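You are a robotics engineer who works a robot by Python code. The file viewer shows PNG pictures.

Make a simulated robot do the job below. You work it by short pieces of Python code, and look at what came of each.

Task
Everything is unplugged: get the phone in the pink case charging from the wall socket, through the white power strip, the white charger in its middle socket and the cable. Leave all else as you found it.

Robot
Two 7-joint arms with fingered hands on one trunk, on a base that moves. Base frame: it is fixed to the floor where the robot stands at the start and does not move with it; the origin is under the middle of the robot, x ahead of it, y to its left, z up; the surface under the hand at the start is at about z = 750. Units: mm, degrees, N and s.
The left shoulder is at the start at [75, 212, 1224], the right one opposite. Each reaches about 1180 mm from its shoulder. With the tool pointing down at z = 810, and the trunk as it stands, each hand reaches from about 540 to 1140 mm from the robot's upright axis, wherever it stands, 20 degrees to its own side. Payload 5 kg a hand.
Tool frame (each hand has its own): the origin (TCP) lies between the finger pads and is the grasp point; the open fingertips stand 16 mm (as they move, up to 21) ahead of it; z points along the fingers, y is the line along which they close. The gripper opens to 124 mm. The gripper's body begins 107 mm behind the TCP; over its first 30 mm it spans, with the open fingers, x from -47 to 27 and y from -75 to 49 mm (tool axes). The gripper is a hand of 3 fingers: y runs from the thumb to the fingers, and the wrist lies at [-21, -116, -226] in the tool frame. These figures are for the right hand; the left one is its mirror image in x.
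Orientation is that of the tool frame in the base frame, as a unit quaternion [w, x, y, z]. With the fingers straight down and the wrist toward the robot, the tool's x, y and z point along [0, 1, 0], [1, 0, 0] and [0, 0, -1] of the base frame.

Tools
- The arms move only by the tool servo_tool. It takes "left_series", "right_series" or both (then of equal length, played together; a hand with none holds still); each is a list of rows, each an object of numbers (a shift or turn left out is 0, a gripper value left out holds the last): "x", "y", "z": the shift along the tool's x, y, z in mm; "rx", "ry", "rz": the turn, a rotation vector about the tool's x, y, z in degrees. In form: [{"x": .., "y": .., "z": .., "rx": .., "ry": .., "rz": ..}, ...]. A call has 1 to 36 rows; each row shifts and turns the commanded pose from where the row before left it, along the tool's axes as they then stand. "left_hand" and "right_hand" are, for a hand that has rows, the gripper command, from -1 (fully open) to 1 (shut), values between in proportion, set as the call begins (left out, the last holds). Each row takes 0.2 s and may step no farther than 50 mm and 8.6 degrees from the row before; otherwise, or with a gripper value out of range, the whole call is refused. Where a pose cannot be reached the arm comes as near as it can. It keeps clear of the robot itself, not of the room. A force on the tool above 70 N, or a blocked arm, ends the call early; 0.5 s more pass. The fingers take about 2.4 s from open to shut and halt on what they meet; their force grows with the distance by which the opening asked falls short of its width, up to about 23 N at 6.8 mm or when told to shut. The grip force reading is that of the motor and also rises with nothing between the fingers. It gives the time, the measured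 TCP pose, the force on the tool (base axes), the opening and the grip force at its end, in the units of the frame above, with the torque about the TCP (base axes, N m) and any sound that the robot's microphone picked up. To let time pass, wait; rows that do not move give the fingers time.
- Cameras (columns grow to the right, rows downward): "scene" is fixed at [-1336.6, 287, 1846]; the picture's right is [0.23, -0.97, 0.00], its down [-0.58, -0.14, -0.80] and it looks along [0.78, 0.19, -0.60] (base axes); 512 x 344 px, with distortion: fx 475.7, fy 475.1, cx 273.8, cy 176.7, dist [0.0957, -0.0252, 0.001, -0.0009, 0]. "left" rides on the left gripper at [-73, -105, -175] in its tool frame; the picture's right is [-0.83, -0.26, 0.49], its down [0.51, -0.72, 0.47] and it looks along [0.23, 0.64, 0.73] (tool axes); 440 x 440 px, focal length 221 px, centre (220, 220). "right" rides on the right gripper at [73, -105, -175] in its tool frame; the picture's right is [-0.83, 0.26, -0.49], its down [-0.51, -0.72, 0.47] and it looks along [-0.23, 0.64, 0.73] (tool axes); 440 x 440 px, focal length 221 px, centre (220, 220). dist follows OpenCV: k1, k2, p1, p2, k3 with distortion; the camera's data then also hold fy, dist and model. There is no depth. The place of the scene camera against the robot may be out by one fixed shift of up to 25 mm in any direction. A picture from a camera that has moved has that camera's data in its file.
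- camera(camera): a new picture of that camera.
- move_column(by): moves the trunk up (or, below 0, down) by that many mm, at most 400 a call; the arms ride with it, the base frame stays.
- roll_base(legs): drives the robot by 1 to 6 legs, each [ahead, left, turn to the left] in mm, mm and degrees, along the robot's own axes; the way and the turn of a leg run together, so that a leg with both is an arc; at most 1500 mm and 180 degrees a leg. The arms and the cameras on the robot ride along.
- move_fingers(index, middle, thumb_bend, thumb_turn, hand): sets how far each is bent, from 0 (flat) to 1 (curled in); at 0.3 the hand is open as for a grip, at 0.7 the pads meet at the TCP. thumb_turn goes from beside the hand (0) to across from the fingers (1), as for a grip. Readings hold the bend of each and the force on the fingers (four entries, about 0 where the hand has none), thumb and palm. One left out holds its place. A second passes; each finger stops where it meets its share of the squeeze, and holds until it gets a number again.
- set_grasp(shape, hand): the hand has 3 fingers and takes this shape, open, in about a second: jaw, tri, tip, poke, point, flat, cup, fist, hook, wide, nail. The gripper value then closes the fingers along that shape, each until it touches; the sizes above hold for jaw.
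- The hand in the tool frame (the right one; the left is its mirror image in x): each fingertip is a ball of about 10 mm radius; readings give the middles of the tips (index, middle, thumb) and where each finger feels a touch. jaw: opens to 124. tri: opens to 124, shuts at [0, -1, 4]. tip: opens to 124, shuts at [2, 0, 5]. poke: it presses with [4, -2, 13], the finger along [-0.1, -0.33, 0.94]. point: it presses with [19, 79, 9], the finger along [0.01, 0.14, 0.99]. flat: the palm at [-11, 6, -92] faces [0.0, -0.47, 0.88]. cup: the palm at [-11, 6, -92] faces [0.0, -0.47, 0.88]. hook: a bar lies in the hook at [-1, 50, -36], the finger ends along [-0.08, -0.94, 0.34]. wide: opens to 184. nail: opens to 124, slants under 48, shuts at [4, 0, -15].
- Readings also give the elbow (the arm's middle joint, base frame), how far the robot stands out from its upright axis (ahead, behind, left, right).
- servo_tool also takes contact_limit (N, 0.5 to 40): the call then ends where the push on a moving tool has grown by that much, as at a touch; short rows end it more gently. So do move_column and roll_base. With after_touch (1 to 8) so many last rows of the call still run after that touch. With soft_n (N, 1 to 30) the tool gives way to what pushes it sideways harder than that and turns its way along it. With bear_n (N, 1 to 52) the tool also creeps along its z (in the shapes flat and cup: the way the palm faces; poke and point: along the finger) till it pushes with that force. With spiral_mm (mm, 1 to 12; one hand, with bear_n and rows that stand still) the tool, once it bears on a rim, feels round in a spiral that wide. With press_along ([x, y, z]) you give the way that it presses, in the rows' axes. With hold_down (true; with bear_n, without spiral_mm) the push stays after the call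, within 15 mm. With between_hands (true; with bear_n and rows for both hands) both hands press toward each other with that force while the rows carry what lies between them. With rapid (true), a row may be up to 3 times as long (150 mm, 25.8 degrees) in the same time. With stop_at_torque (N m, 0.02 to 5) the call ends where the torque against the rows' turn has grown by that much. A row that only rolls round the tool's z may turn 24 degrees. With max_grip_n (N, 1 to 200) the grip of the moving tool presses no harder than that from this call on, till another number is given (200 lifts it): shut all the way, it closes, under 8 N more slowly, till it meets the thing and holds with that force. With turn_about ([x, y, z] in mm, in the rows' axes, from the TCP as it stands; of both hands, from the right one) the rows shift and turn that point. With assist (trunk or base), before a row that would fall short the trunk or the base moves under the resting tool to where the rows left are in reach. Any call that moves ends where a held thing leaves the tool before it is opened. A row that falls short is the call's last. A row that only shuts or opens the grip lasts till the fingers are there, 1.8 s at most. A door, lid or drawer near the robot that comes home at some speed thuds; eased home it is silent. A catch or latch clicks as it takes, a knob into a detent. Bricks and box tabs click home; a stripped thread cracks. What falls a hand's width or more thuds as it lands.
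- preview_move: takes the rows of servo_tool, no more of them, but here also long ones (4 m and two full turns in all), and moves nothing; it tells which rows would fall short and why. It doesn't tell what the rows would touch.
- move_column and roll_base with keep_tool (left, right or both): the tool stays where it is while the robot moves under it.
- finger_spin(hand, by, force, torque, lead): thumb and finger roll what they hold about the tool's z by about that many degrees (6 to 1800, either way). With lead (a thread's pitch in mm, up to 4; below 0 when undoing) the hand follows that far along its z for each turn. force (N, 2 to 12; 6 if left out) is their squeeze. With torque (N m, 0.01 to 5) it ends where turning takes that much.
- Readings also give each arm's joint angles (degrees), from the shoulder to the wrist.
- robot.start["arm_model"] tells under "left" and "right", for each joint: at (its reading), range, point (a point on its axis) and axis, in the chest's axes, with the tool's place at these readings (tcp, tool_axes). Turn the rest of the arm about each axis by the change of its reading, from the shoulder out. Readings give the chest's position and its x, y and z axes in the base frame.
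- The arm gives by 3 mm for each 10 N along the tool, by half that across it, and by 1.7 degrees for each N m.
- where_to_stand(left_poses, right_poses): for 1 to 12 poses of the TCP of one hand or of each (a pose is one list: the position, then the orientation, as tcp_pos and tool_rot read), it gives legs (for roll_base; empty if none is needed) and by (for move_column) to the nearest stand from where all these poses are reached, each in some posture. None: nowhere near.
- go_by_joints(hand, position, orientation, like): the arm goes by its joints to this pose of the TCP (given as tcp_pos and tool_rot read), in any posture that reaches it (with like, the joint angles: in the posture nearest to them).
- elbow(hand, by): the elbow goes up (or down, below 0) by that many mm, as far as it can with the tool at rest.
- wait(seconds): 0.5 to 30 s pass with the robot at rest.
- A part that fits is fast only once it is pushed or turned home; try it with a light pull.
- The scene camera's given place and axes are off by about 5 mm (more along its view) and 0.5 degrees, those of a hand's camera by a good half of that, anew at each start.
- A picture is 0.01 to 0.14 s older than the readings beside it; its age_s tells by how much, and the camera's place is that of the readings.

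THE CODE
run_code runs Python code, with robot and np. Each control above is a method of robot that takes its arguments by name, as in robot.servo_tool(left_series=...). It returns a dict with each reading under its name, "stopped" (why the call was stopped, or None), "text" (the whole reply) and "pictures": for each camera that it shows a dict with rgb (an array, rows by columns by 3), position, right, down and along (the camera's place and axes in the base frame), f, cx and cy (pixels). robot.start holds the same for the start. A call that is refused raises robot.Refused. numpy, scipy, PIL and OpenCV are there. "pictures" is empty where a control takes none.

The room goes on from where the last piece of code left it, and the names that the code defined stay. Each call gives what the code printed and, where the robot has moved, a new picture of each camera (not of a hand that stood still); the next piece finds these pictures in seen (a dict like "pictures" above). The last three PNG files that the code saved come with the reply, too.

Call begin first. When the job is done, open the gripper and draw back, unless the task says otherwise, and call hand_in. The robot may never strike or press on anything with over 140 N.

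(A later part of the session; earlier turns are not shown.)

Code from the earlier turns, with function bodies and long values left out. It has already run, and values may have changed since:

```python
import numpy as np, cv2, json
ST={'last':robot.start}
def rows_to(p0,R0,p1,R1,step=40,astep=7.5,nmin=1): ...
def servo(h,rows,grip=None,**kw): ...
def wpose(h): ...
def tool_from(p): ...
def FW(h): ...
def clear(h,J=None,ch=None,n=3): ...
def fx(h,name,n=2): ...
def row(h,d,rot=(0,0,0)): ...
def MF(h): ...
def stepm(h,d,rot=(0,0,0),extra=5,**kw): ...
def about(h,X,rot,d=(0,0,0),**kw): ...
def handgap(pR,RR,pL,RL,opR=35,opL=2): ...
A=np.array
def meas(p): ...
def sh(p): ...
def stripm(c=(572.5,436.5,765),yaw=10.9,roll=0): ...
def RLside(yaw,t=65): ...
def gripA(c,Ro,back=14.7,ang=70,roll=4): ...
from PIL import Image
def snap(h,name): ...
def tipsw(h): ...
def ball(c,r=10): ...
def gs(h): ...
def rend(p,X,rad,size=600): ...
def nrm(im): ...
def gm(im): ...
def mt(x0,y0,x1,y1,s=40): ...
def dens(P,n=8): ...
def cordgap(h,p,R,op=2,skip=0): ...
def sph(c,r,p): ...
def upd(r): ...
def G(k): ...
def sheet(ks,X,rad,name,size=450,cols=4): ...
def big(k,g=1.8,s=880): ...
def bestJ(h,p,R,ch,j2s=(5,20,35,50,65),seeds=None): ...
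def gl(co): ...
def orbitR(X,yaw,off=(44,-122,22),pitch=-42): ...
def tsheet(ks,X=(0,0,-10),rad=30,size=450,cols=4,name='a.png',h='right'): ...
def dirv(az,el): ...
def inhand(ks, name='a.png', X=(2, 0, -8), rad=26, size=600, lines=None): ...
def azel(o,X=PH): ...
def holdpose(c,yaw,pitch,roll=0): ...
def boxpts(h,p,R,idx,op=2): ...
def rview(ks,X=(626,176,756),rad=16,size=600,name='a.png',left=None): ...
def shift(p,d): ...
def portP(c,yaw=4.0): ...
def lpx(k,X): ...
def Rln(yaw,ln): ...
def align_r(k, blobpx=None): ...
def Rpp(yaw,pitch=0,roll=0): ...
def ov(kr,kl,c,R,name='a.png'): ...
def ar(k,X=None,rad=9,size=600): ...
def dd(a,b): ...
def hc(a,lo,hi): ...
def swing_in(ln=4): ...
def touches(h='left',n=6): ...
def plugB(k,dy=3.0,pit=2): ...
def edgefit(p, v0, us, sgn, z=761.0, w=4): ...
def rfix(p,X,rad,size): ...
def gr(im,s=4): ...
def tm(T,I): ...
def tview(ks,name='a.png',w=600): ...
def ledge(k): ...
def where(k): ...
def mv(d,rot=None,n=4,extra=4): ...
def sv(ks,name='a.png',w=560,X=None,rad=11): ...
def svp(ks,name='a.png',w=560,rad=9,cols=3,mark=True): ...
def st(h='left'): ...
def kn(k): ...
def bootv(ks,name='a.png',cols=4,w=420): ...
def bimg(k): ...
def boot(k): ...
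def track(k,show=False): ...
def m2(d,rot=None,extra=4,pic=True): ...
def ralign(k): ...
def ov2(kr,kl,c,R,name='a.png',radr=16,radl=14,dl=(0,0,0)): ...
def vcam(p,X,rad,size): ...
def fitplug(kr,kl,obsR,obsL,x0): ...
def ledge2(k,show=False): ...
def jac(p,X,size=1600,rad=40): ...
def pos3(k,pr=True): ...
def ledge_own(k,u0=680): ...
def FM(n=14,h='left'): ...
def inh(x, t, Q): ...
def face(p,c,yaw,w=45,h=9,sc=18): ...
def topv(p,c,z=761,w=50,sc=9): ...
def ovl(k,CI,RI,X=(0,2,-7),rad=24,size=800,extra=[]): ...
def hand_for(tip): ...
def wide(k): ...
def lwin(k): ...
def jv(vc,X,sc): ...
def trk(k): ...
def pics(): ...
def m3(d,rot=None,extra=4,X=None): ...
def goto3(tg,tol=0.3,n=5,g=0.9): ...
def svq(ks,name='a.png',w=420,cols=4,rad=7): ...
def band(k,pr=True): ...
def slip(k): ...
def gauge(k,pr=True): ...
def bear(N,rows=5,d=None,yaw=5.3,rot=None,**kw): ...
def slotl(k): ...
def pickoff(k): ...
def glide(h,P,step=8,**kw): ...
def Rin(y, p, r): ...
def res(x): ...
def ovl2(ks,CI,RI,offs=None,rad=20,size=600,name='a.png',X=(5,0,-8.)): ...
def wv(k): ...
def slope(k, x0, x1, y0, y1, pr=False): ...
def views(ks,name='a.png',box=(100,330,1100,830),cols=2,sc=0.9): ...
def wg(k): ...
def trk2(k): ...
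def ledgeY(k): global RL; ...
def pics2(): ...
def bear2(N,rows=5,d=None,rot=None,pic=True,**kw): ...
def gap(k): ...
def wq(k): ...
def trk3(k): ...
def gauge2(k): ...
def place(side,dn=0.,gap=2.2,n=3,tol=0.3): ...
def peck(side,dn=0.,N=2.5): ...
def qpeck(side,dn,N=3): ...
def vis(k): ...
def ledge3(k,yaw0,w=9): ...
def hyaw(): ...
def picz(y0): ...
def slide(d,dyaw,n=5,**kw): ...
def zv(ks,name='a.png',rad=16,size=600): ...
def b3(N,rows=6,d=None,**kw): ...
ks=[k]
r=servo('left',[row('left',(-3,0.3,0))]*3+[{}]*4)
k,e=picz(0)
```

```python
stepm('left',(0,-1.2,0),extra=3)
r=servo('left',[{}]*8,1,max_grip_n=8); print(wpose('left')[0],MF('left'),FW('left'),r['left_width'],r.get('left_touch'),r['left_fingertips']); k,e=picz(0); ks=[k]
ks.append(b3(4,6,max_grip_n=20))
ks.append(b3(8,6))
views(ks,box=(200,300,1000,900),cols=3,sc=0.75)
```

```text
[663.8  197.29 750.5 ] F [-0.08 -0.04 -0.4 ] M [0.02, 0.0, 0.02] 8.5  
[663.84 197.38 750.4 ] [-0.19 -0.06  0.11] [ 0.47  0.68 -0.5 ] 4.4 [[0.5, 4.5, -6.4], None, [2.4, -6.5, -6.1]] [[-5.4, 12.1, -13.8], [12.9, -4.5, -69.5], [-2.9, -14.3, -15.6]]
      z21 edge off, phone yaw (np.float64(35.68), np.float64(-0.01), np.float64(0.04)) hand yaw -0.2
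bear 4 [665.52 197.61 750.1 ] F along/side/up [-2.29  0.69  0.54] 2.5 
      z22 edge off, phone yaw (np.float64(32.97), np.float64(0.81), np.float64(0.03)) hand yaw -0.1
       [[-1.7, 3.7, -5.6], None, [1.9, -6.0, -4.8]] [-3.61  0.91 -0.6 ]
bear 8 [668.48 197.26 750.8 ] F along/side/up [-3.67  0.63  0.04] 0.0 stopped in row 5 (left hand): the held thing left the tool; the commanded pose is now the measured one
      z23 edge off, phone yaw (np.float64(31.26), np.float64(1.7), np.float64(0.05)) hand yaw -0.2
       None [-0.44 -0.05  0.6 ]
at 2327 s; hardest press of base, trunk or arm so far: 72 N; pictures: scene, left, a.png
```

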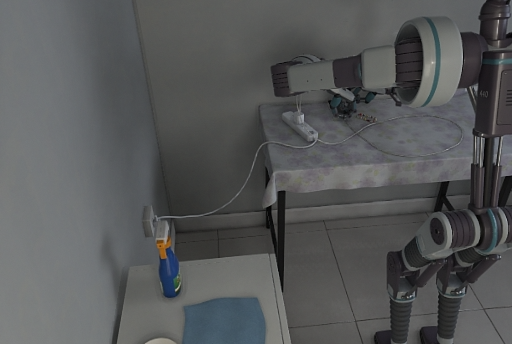

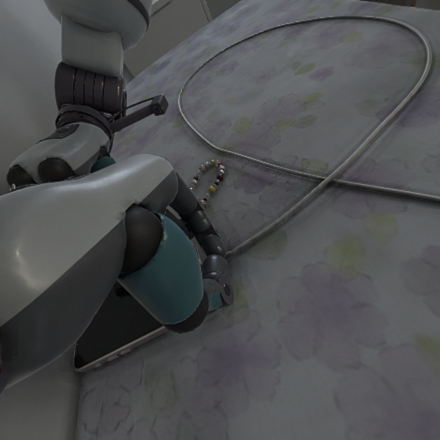

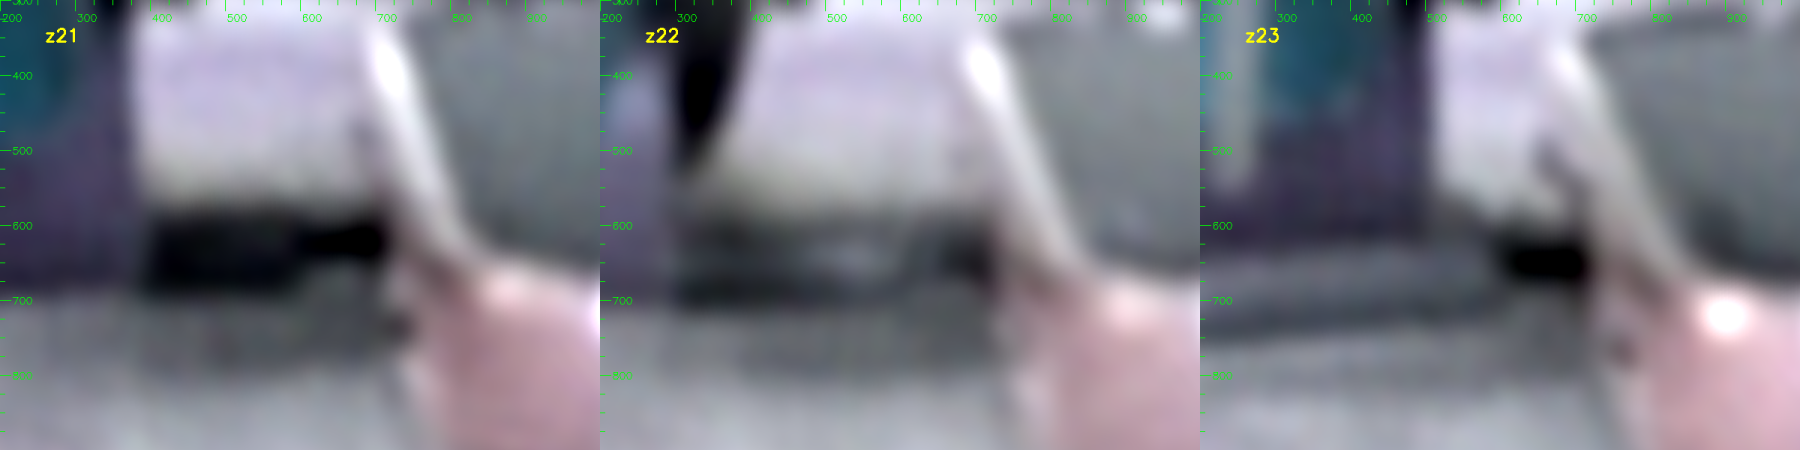

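```python
r=servo('left',[row('left',(-1,0,2.5))]*2+[{}]*2); print(wpose('left')[0],MF('left'),r.get('left_touch'))
r=servo('left',[{}]*7,0.62); print(r['left_width'],r['left_fingertips'],r['stopped'])
glide('left',wpose('left')[0]+A([-6,-4,0]),step=4)
k,e=picz(1.5); fx('right',k,5); fx('left',k+'l',4)
views(['z20',k],box=(0,300,900,900),cols=2,sc=1)
t,Q=tool_from(G(k+'l'))
Image.fromarray(np.hstack([nrm(rend(G(k+'l'),(660,195,755),40,800)[0]),topv(G(k+'l'),(660,195),755,40,10)])).save('b.png')
```

```text
[665.7  197.23 754.5 ] [-0.12 -0.02 -0.44] None
21.4 [[-4.4, 21.8, -13.7], [13.8, -4.3, -56.9], [-2.6, -22.9, -15.7]] None
left [659.71 194.33 755.1 ] [-0.32 -0.19 -0.26] 21.5 
      z24 edge off, phone yaw (np.float64(34.99), np.float64(1.62), np.float64(0.04)) hand yaw -0.2
at 2331 s; hardest press of base, trunk or arm so far: 72 N; pictures: scene, left, a.png, b.png
```

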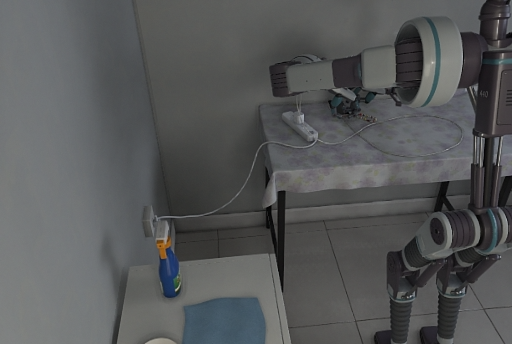

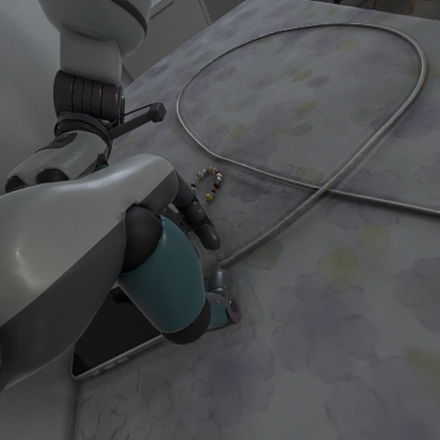

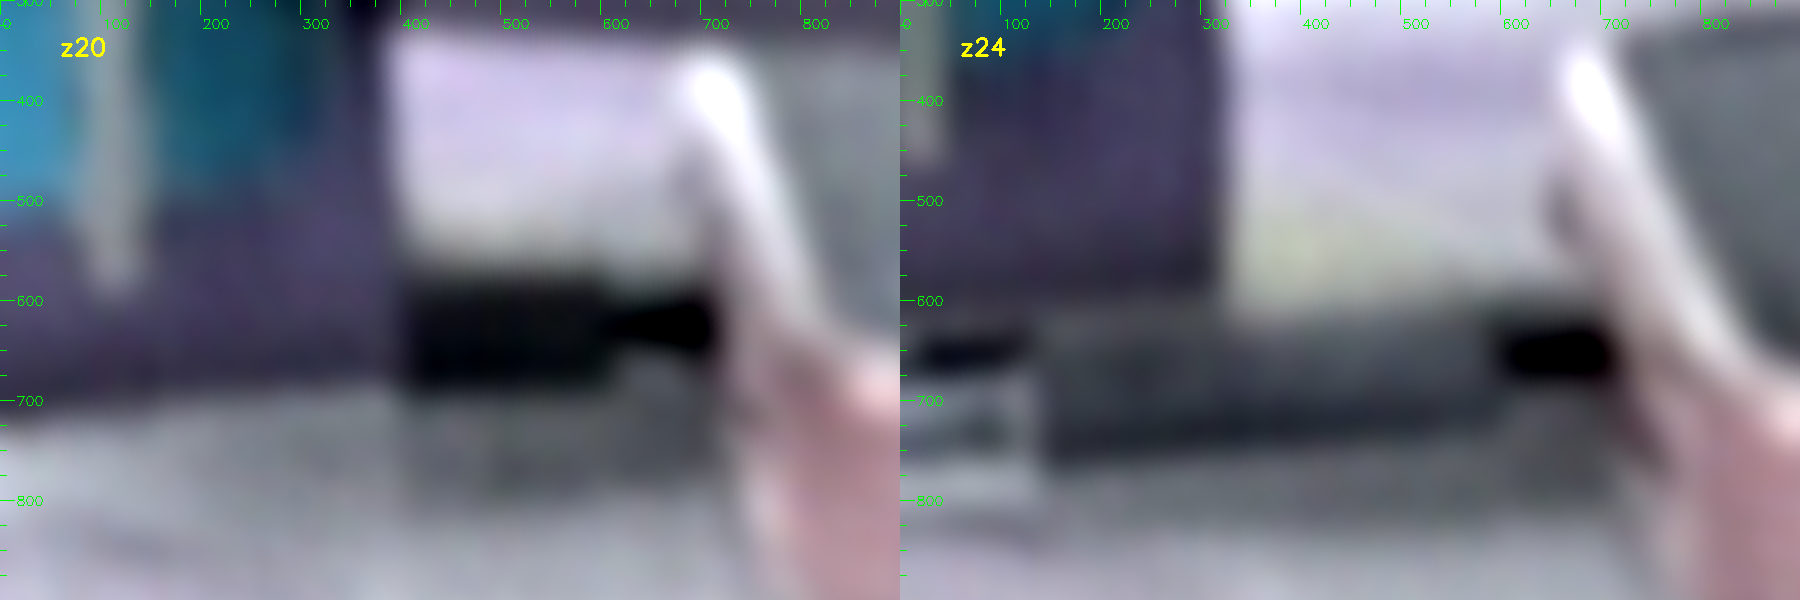

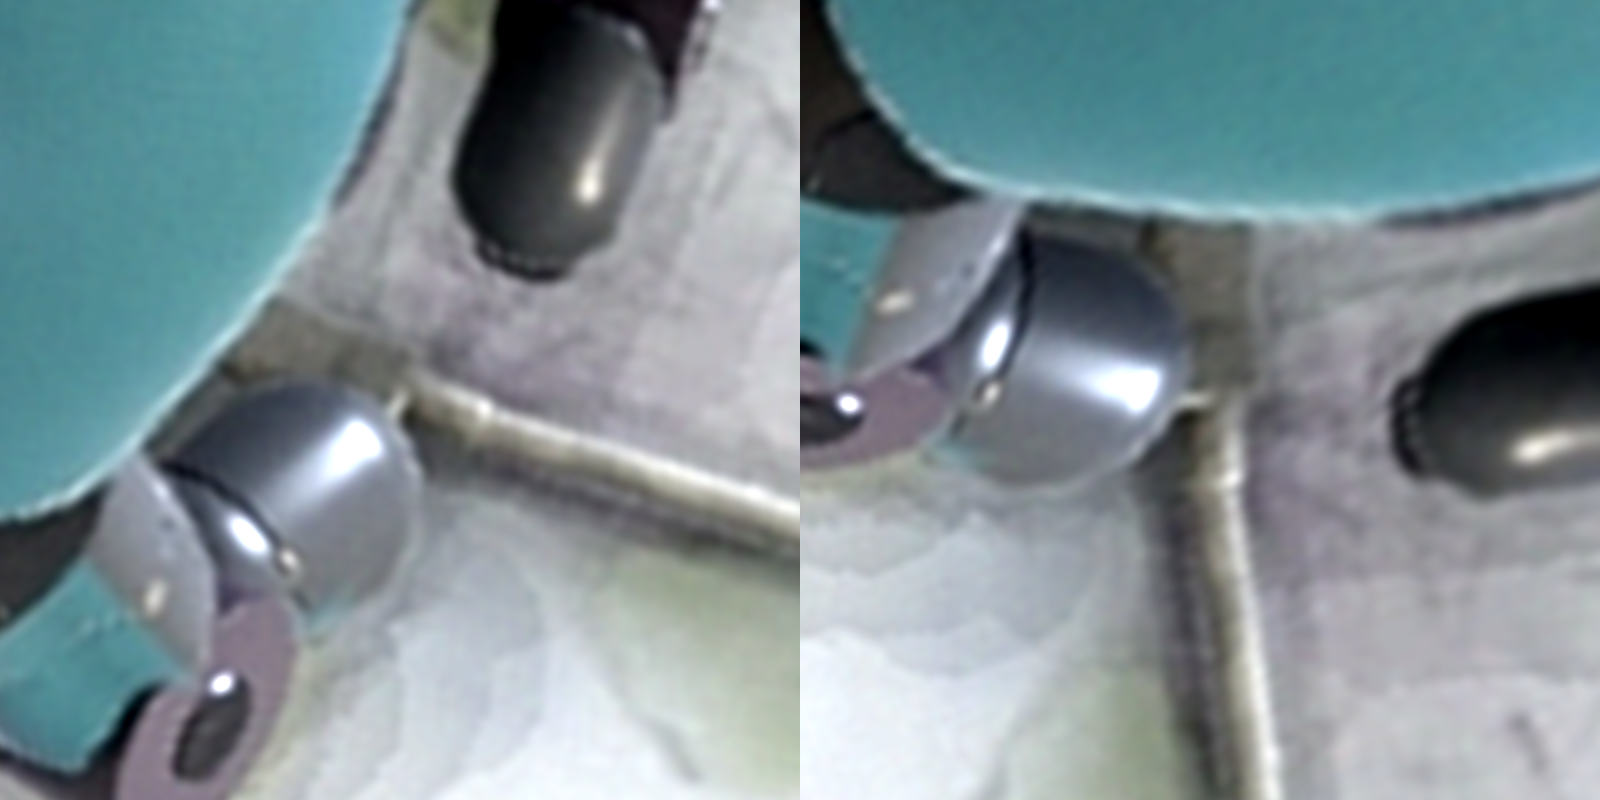

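```python
p,R=wpose('left'); r=servo('left',rows_to(p,R,A([667.3,193.3,753.]),Rln(1,3),3,1.0)+[{}]*3); print(wpose('left')[0],MF('left'))
r=servo('left',[{}]*5,0.74); print(r['left_width'],r.get('left_touch'))
for i in range(10):
    F=stepm('left',(0,0,-1.0),extra=2)
    if F[2]>1.5: break
print(ST['last'].get('left_touch')); k,e=picz(1.5)
Image.fromarray(np.hstack([nrm(wv(k)[200:1000,100:900]),topv(G(k+'l'),(665,195),755,40,10)])).save('a.png')
```

```text
[667.76 192.73 752.7 ] [-0.1   0.04 -0.22]
15.9 None
[668.27 193.82 752.6 ] F [0.12 0.02 0.22] M [0.02, -0.02, -0.02] 15.9  
[667.87 191.3  752.2 ] F [ 0.31  0.23 -0.25] M [-0.01, -0.01, 0.0] 15.9  
[668.34 193.15 751.3 ] F [ 0.34 -0.04 -0.25] M [0.0, 0.01, 0.01] 15.9  
[668.08 192.71 748.7 ] F [-0.07  0.06  0.31] M [0.01, 0.01, 0.01] 15.9  
[668.64 192.51 748.1 ] F [ 0.28  0.03 -0.1 ] M [-0.01, 0.0, -0.01] 15.9  
[668.88 192.31 747.9 ] F [-0.2 -0.1  0.1] M [0.03, -0.03, -0.04] 15.9  
[668.21 191.92 747.2 ] F [0.36 0.11 0.03] M [0.01, 0.02, 0.01] 15.9  
[669.06 191.07 745.6 ] F [-0.14 -0.06 -0.05] M [0.03, 0.04, -0.04] 15.9  
[668.97 191.1  745.2 ] F [0.29 0.43 1.34] M [-0.0, 0.05, -0.02] 15.8  
[668.91 191.23 745.5 ] F [ 0.16 -1.07  3.88] M [-0.09, 0.05, -0.01] 15.9  
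None
      z25 edge off, phone yaw (np.float64(36.04), np.float64(1.68), np.float64(0.05)) hand yaw 1.2
at 2341 s; hardest press of base, trunk or arm so far: 72 N; pictures: scene, left, a.png
```

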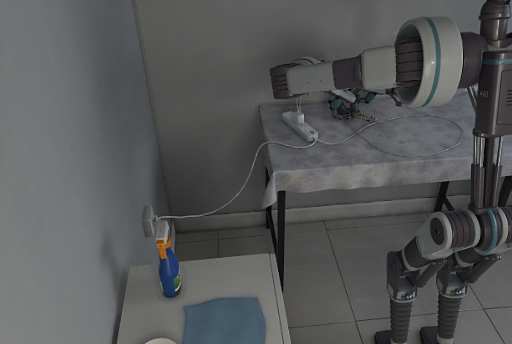

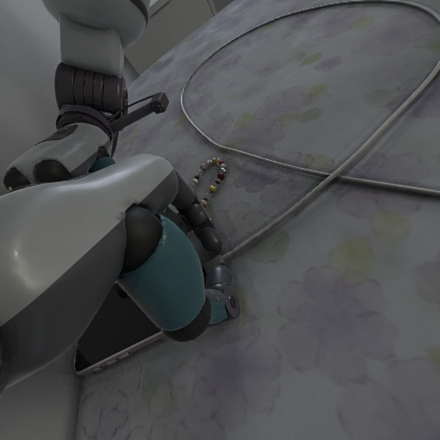

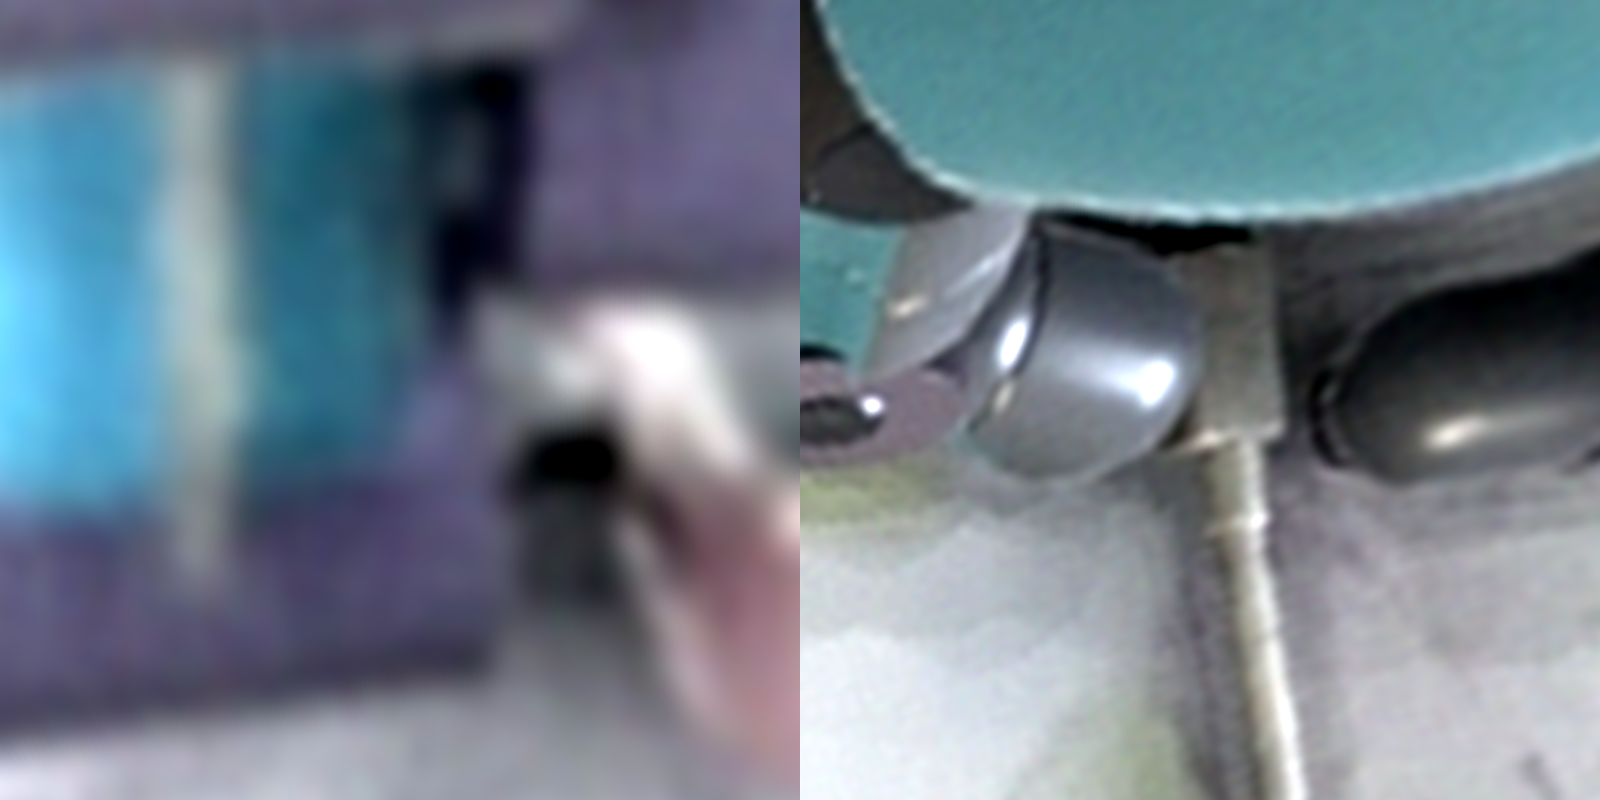

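```python
stepm('left',(0,0,0.7),extra=3)
r=servo('left',[{}]*10,1,max_grip_n=6); print(wpose('left')[0],MF('left'),FW('left'),r['left_width'],r.get('left_touch'),r['left_fingertips']); k,e=picz(1.5); ks=[k]
r=servo('left',[{}]*4,1,max_grip_n=11); print(wpose('left')[0],MF('left'),FW('left'),r['left_width'],r.get('left_touch'))
for i in range(6):
    F=stepm('left',(0,0,0.7),extra=3)
    if F[2]<-0.2: break
print(ST['last'].get('left_touch')); k,e=picz(1.5); ks.append(k)
views(ks,box=(200,300,1000,900),cols=3,sc=0.75)
inhand([ks[0]+'l',k+'l','z17l'],'b.png',X=(-5,0,-8),rad=26,size=600)
```

```text
[668.73 191.62 745.6 ] F [-0.91 -0.04  4.01] M [-0.05, 0.04, 0.02] 16.1  
[668.91 191.23 745.3 ] [ 0.14 -0.99  3.61] [-0.05 -0.41  2.4 ] 4.8 [[-6.4, 5.4, -10.8], None, [-0.8, -6.2, -10.7]] [[-5.8, 12.4, -14.9], [12.2, -4.4, -66.9], [-2.7, -13.8, -17.5]]
      z26 edge off, phone yaw (np.float64(35.99), np.float64(1.61), np.float64(0.04)) hand yaw 1.2
[669.2  191.44 745.2 ] [ 0.36 -0.46  3.23] [ 0.79 -1.04  3.5 ] 4.9 [[-5.9, 4.2, -10.5], None, [-3.0, -5.9, -10.5]]
[669.06 191.92 746.1 ] F [ 0.69 -0.38  0.88] M [0.01, 0.01, 0.04] 4.3  
[669.06 191.92 746.6 ] F [ 0.41 -0.16  0.62] M [0.02, -0.01, 0.01] 3.7  
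[668.3  191.88 746.  ] F [-0.19 -0.14  0.5 ] M [-0.02, 0.02, 0.03] 3.4  
[668.21 191.92 746.4 ] F [-0.49 -0.21  0.46] M [-0.02, -0.0, 0.02] 1.8  
[669.   192.05 746.  ] F [-0.14  0.01 -1.15] M [0.02, -0.02, 0.0] 1.3  
[[-1.9, 3.7, -6.9], None, [0.2, -5.3, -8.0]]
      z27 edge off, phone yaw (np.float64(36.2), np.float64(1.61), np.float64(0.05)) hand yaw 1.0
at 2351 s; hardest press of base, trunk or arm so far: 72 N; pictures: scene, left, a.png, b.png
```

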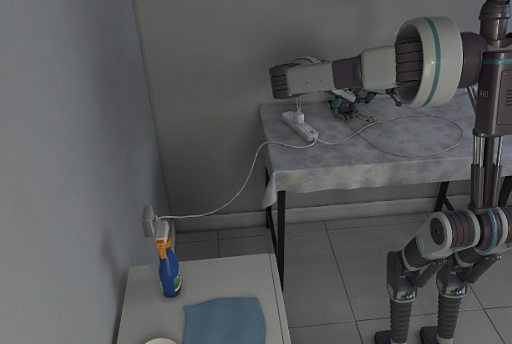

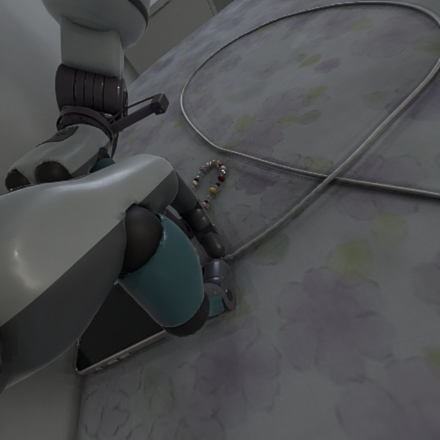

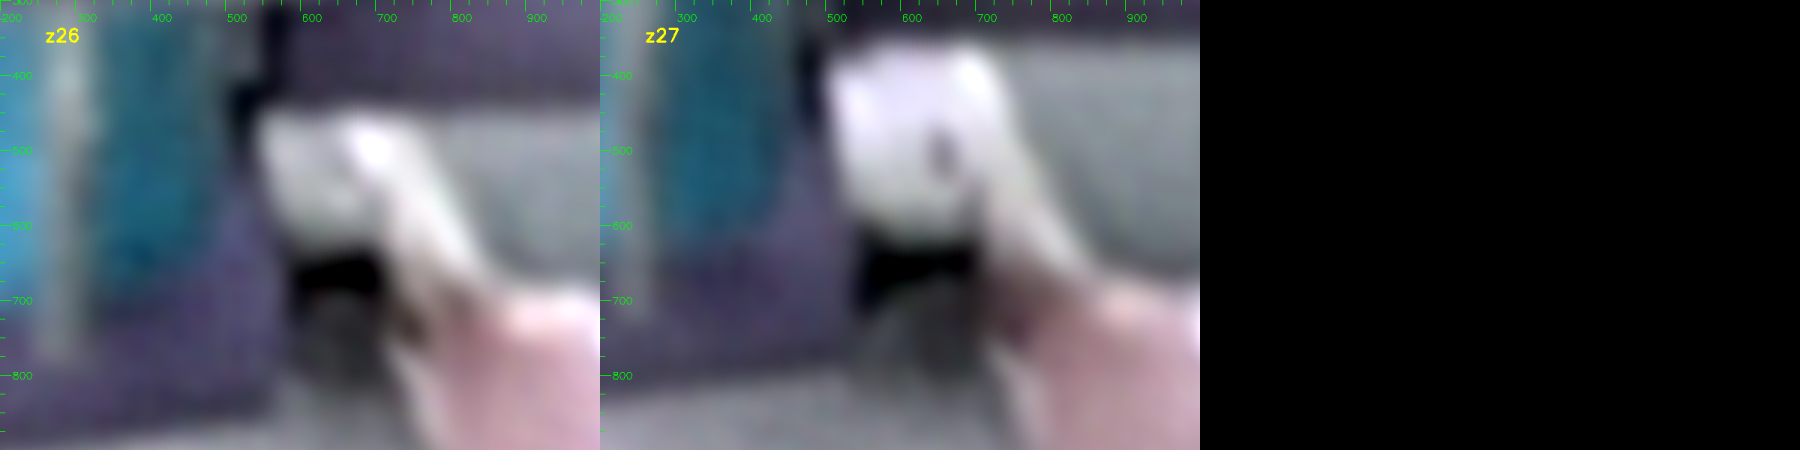

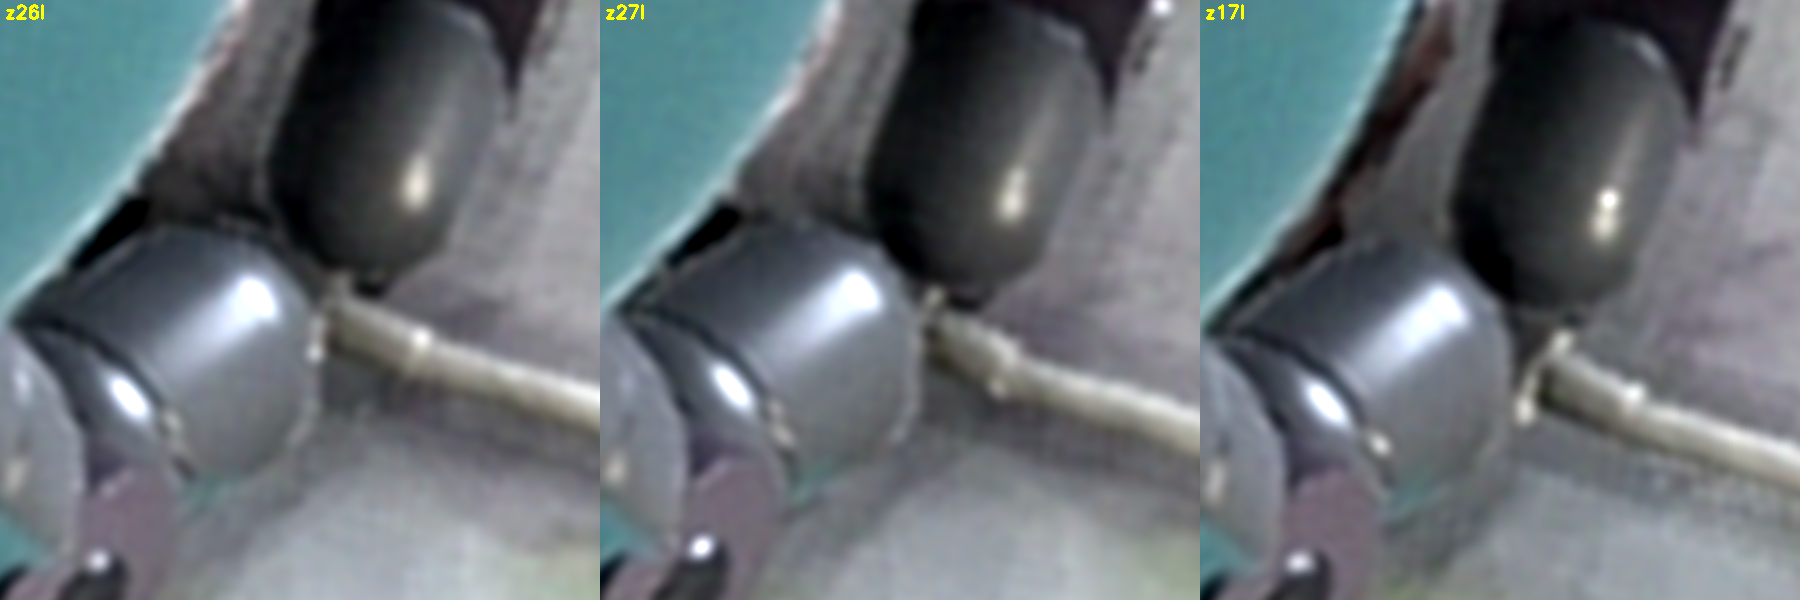

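```python
CI=A([9.3,-1.5,-8.0]); tipT=CI+A([7,0,-0.8])
p,R=wpose('left'); about('left',p+R@tipT,A([0,4.,-1.0]),A([0,3.5,0]),extra=4); k,e=picz(0.3); ks=[k]
ks.append(b3(4,6,max_grip_n=18)); ks.append(b3(7,6))
views(ks,box=(200,300,1000,900),cols=3,sc=0.75)
```

```text
[668.84 195.63 747.7 ] F [-0.65  0.03 -0.6 ] M [0.0, 0.03, 0.02] 1.4  
      z28 edge off, phone yaw (np.float64(35.82), np.float64(0.47), np.float64(0.04)) hand yaw 0.4
bear 4 [669.49 197.1  748.  ] F along/side/up [-2.93  0.59 -0.18] 1.2 
      z29 edge off, phone yaw (np.float64(35.62), np.float64(0.58), np.float64(0.04)) hand yaw 0.4
       [[-5.5, 4.6, -6.6], None, [-2.7, -5.8, -7.6]] [-3.74  0.86 -0.9 ]
bear 7 [669.96 196.92 748.3 ] F along/side/up [-5.84  1.16  0.01] 1.1 
      z30 edge off, phone yaw (np.float64(35.6), np.float64(0.56), np.float64(0.04)) hand yaw 0.4
       [[-5.6, 3.9, -6.7], None, [-3.2, -6.2, -8.3]] [-7.01  1.22  0.2 ]
at 2355 s; hardest press of base, trunk or arm so far: 72 N; pictures: scene, left, a.png
```

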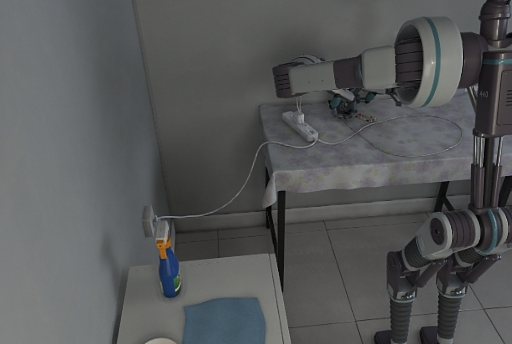

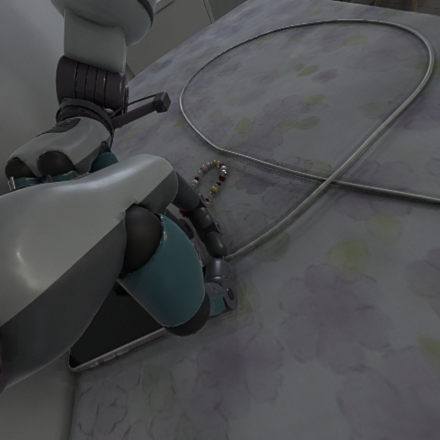

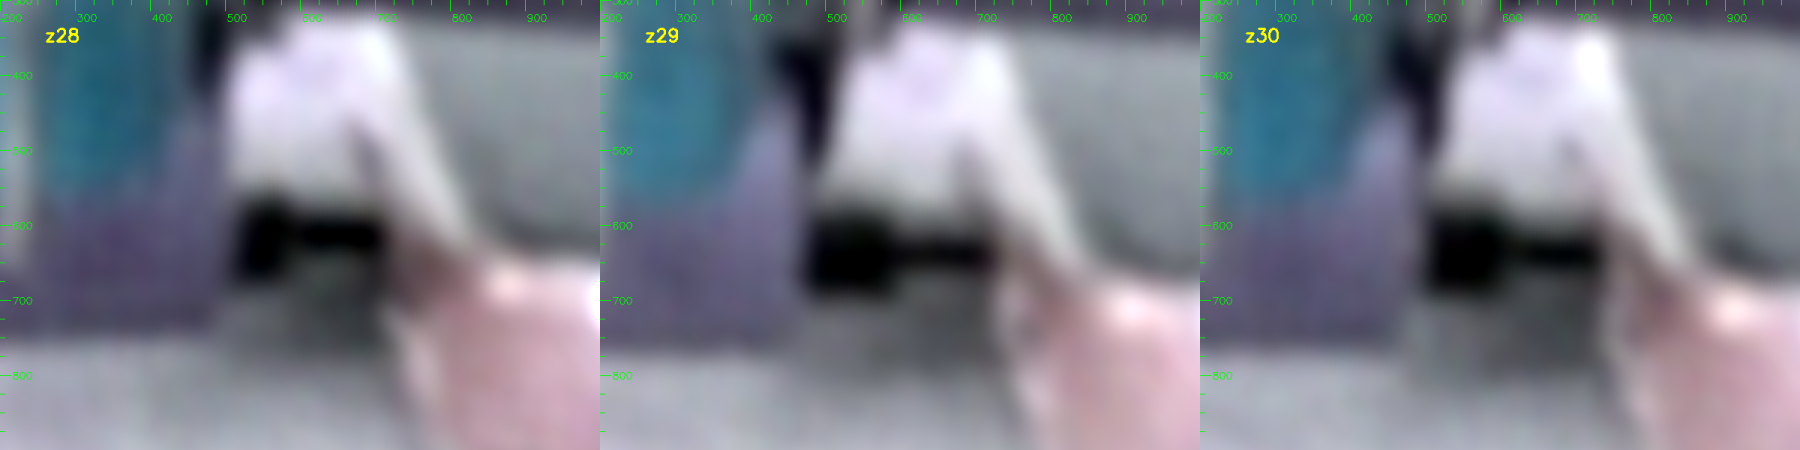

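```python
ks=[b3(7,5,d=[A([0,0.7,0])]*2)]
ks.append(b3(11,7,max_grip_n=23))
views(['z30']+ks,box=(200,300,1000,900),cols=3,sc=0.75)
```

```text
bear 7 [670.1  196.44 747.9 ] F along/side/up [-6.28 -0.13  0.25] 1.1 
      z31 edge off, phone yaw (np.float64(35.58), np.float64(0.39), np.float64(0.03)) hand yaw 0.4
       [[-7.5, 4.0, -6.8], None, [-4.0, -6.1, -7.8]] [-7.79 -0.3   0.5 ]
bear 11 [670.2  196.41 747.8 ] F along/side/up [-10.14  -0.5    0.18] 1.1 
      z32 edge off, phone yaw (np.float64(35.84), np.float64(0.29), np.float64(0.05)) hand yaw 0.3
       [[-4.5, 4.5, -7.2], None, [-3.5, -6.1, -7.8]] [-10.58  -1.19  -0.7 ]
at 2358 s; hardest press of base, trunk or arm so far: 72 N; pictures: scene, a.png
```

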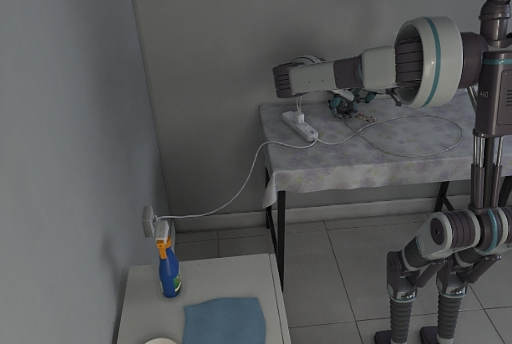

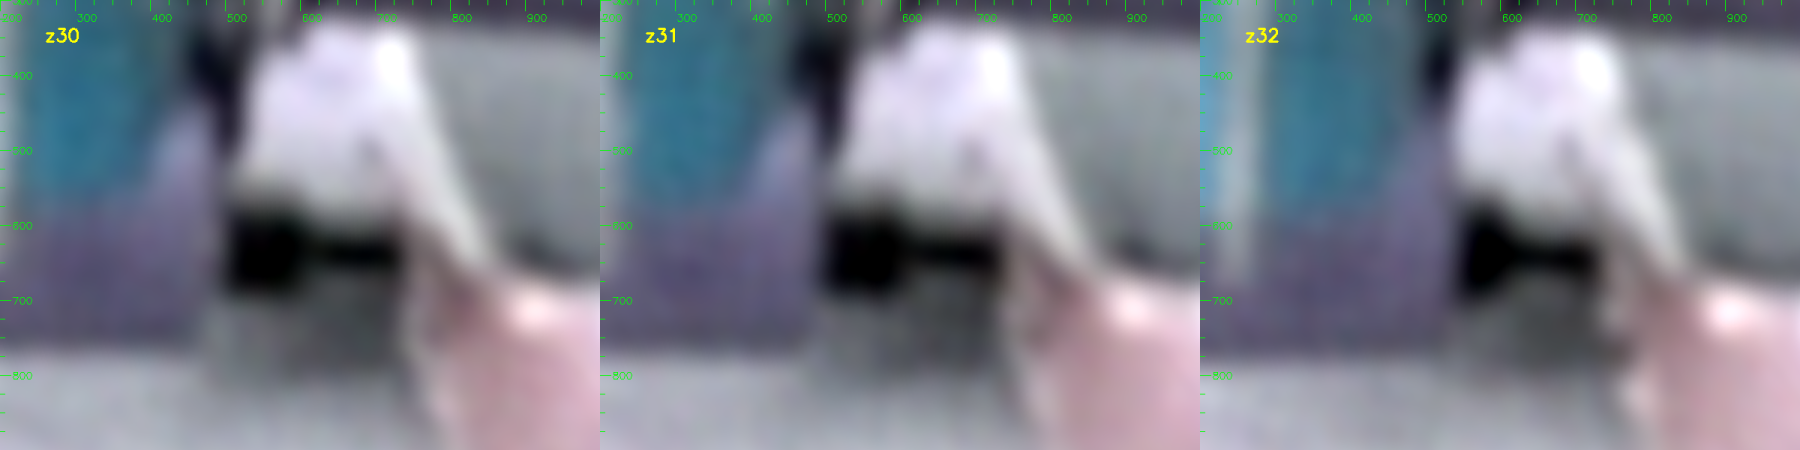

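```python
ks=['z32',b3(14,7)]
F=MF('left')
if abs(F[1])<2 and abs(F[2])<2 and not ST['last']['stopped']: ks.append(b3(17,7))
views(ks,box=(200,300,1000,900),cols=3,sc=0.75)
```

```text
bear 14 [670.91 197.74 747.9 ] F along/side/up [-12.28  -0.48  -0.4 ] 1.1 
      z33 edge off, phone yaw (np.float64(35.9), np.float64(0.33), np.float64(0.04)) hand yaw 0.3
       [[-3.9, 4.0, -7.2], None, [-3.8, -6.1, -8.1]] [-12.02  -0.76   0.3 ]
bear 17 [672.51 195.76 747.6 ] F along/side/up [-14.7   -1.44   0.24] 0.6 
      z34 edge off, phone yaw (np.float64(35.9), np.float64(0.25), np.float64(0.05)) hand yaw 0.3
       [[-4.0, 3.6, -6.1], None, [-6.7, -5.8, -8.0]] [-16.46  -2.09  -0.8 ]
at 2361 s; hardest press of base, trunk or arm so far: 72 N; pictures: scene, a.png
```

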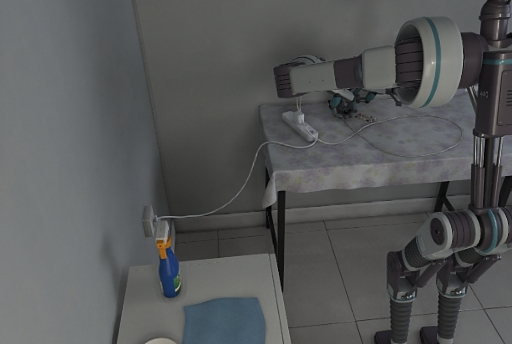

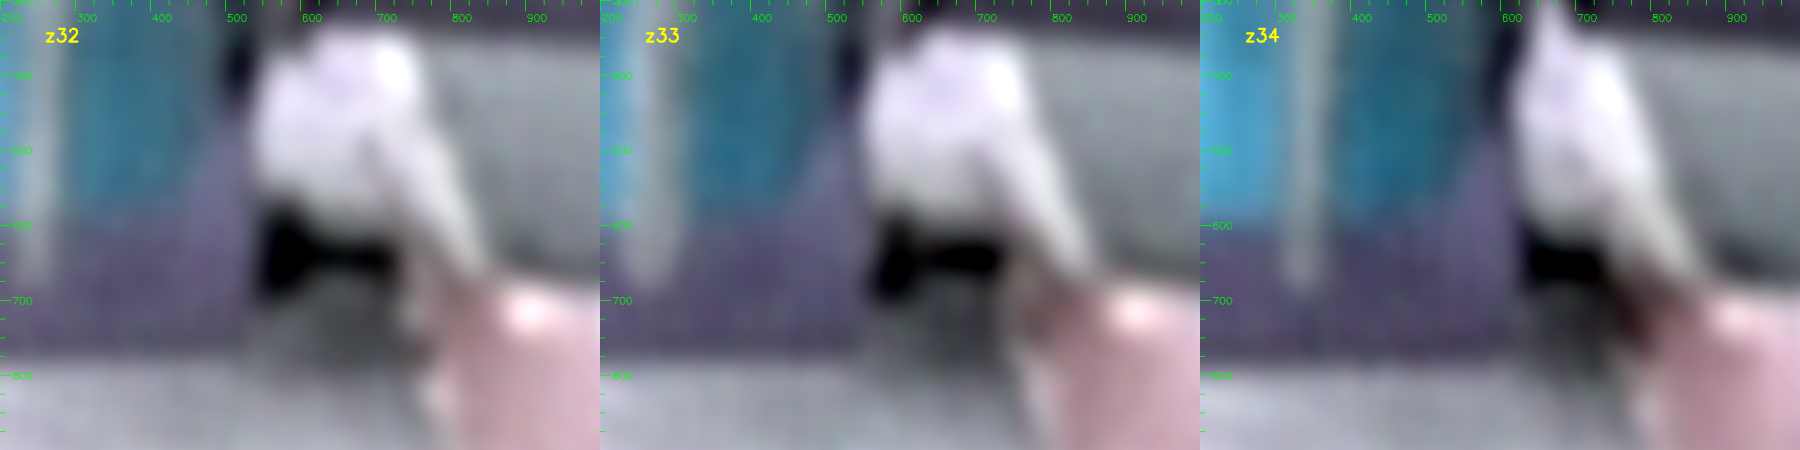

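```python
for i in range(8):
    F=stepm('left',(-0.9,0,0),extra=2)
    if F[0]>-2.0: break
r=servo('left',[{}]*7,0.74); print(wpose('left')[0],MF('left'),r['left_width'],r.get('left_touch'))
glide('left',wpose('left')[0]+A([-2,0,14]),step=3.5)
p,R=wpose('left'); r=servo('left',rows_to(p,R,A([625,200,800.]),Rln(0,0),10,1.5)+[{}]*3); print(wpose('left')[0],MF('left'))
k,e=picz(0.3); fx('right',k,6); fx('left',k+'l',4)
pR,RR=wpose('right'); pL,RLf=wpose('left'); print(handgap(pR,RR,pL,RLf,35,124),clear('left'))
views(['z24',k],box=(0,300,900,900),cols=2,sc=1)
Image.fromarray(np.hstack([big(k+'l',2.2),cv2.resize(topv(G(k+'l'),(680,195),755,50,9),(880,880))])).save('b.png')
```

```text
[672.57 195.63 747.7 ] F [-13.66  -1.57  -0.18] M [0.04, -0.14, -0.02] 0.6  
[672.57 195.63 747.6 ] F [-11.83  -1.66  -0.14] M [0.01, -0.1, 0.03] 0.6  
[672.48 195.66 747.7 ] F [-11.04  -1.66  -0.27] M [-0.0, -0.13, 0.01] 1.0  
[672.36 195.92 747.8 ] F [-8.32 -1.02 -0.55] M [-0.02, -0.13, 0.01] 1.0  
[672.23 195.86 747.8 ] F [-5.83  0.23 -0.72] M [0.0, -0.02, 0.03] 0.7  
[672.17 195.99 747.7 ] F [-4.45 -0.38 -0.73] M [-0.03, -0.02, -0.02] 0.7  
[672.26 197.66 748.4 ] F [-1.21 -0.51 -1.12] M [-0.01, 0.0, 0.0] 0.7  
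[672.84 197.77 748.9 ] [-0.26 -0.04 -0.19] 17.3 None
left [670.93 196.67 762.1 ] [-0.16 -0.07  0.03] 17.3 
[624.77 200.5  799.1 ] [-0.14 -0.16  0.25]
      z35 edge off, phone yaw (np.float64(32.7), np.float64(-0.03), np.float64(0.05)) hand yaw -0.1
(np.float64(72.31246622651412), 2) [(44, 'arc', 'fore'), (108, 'phone', 'hand'), (118, 'table', 'hand')]
at 2373 s; hardest press of base, trunk or arm so far: 72 N; pictures: scene, left, a.png, b.png
```

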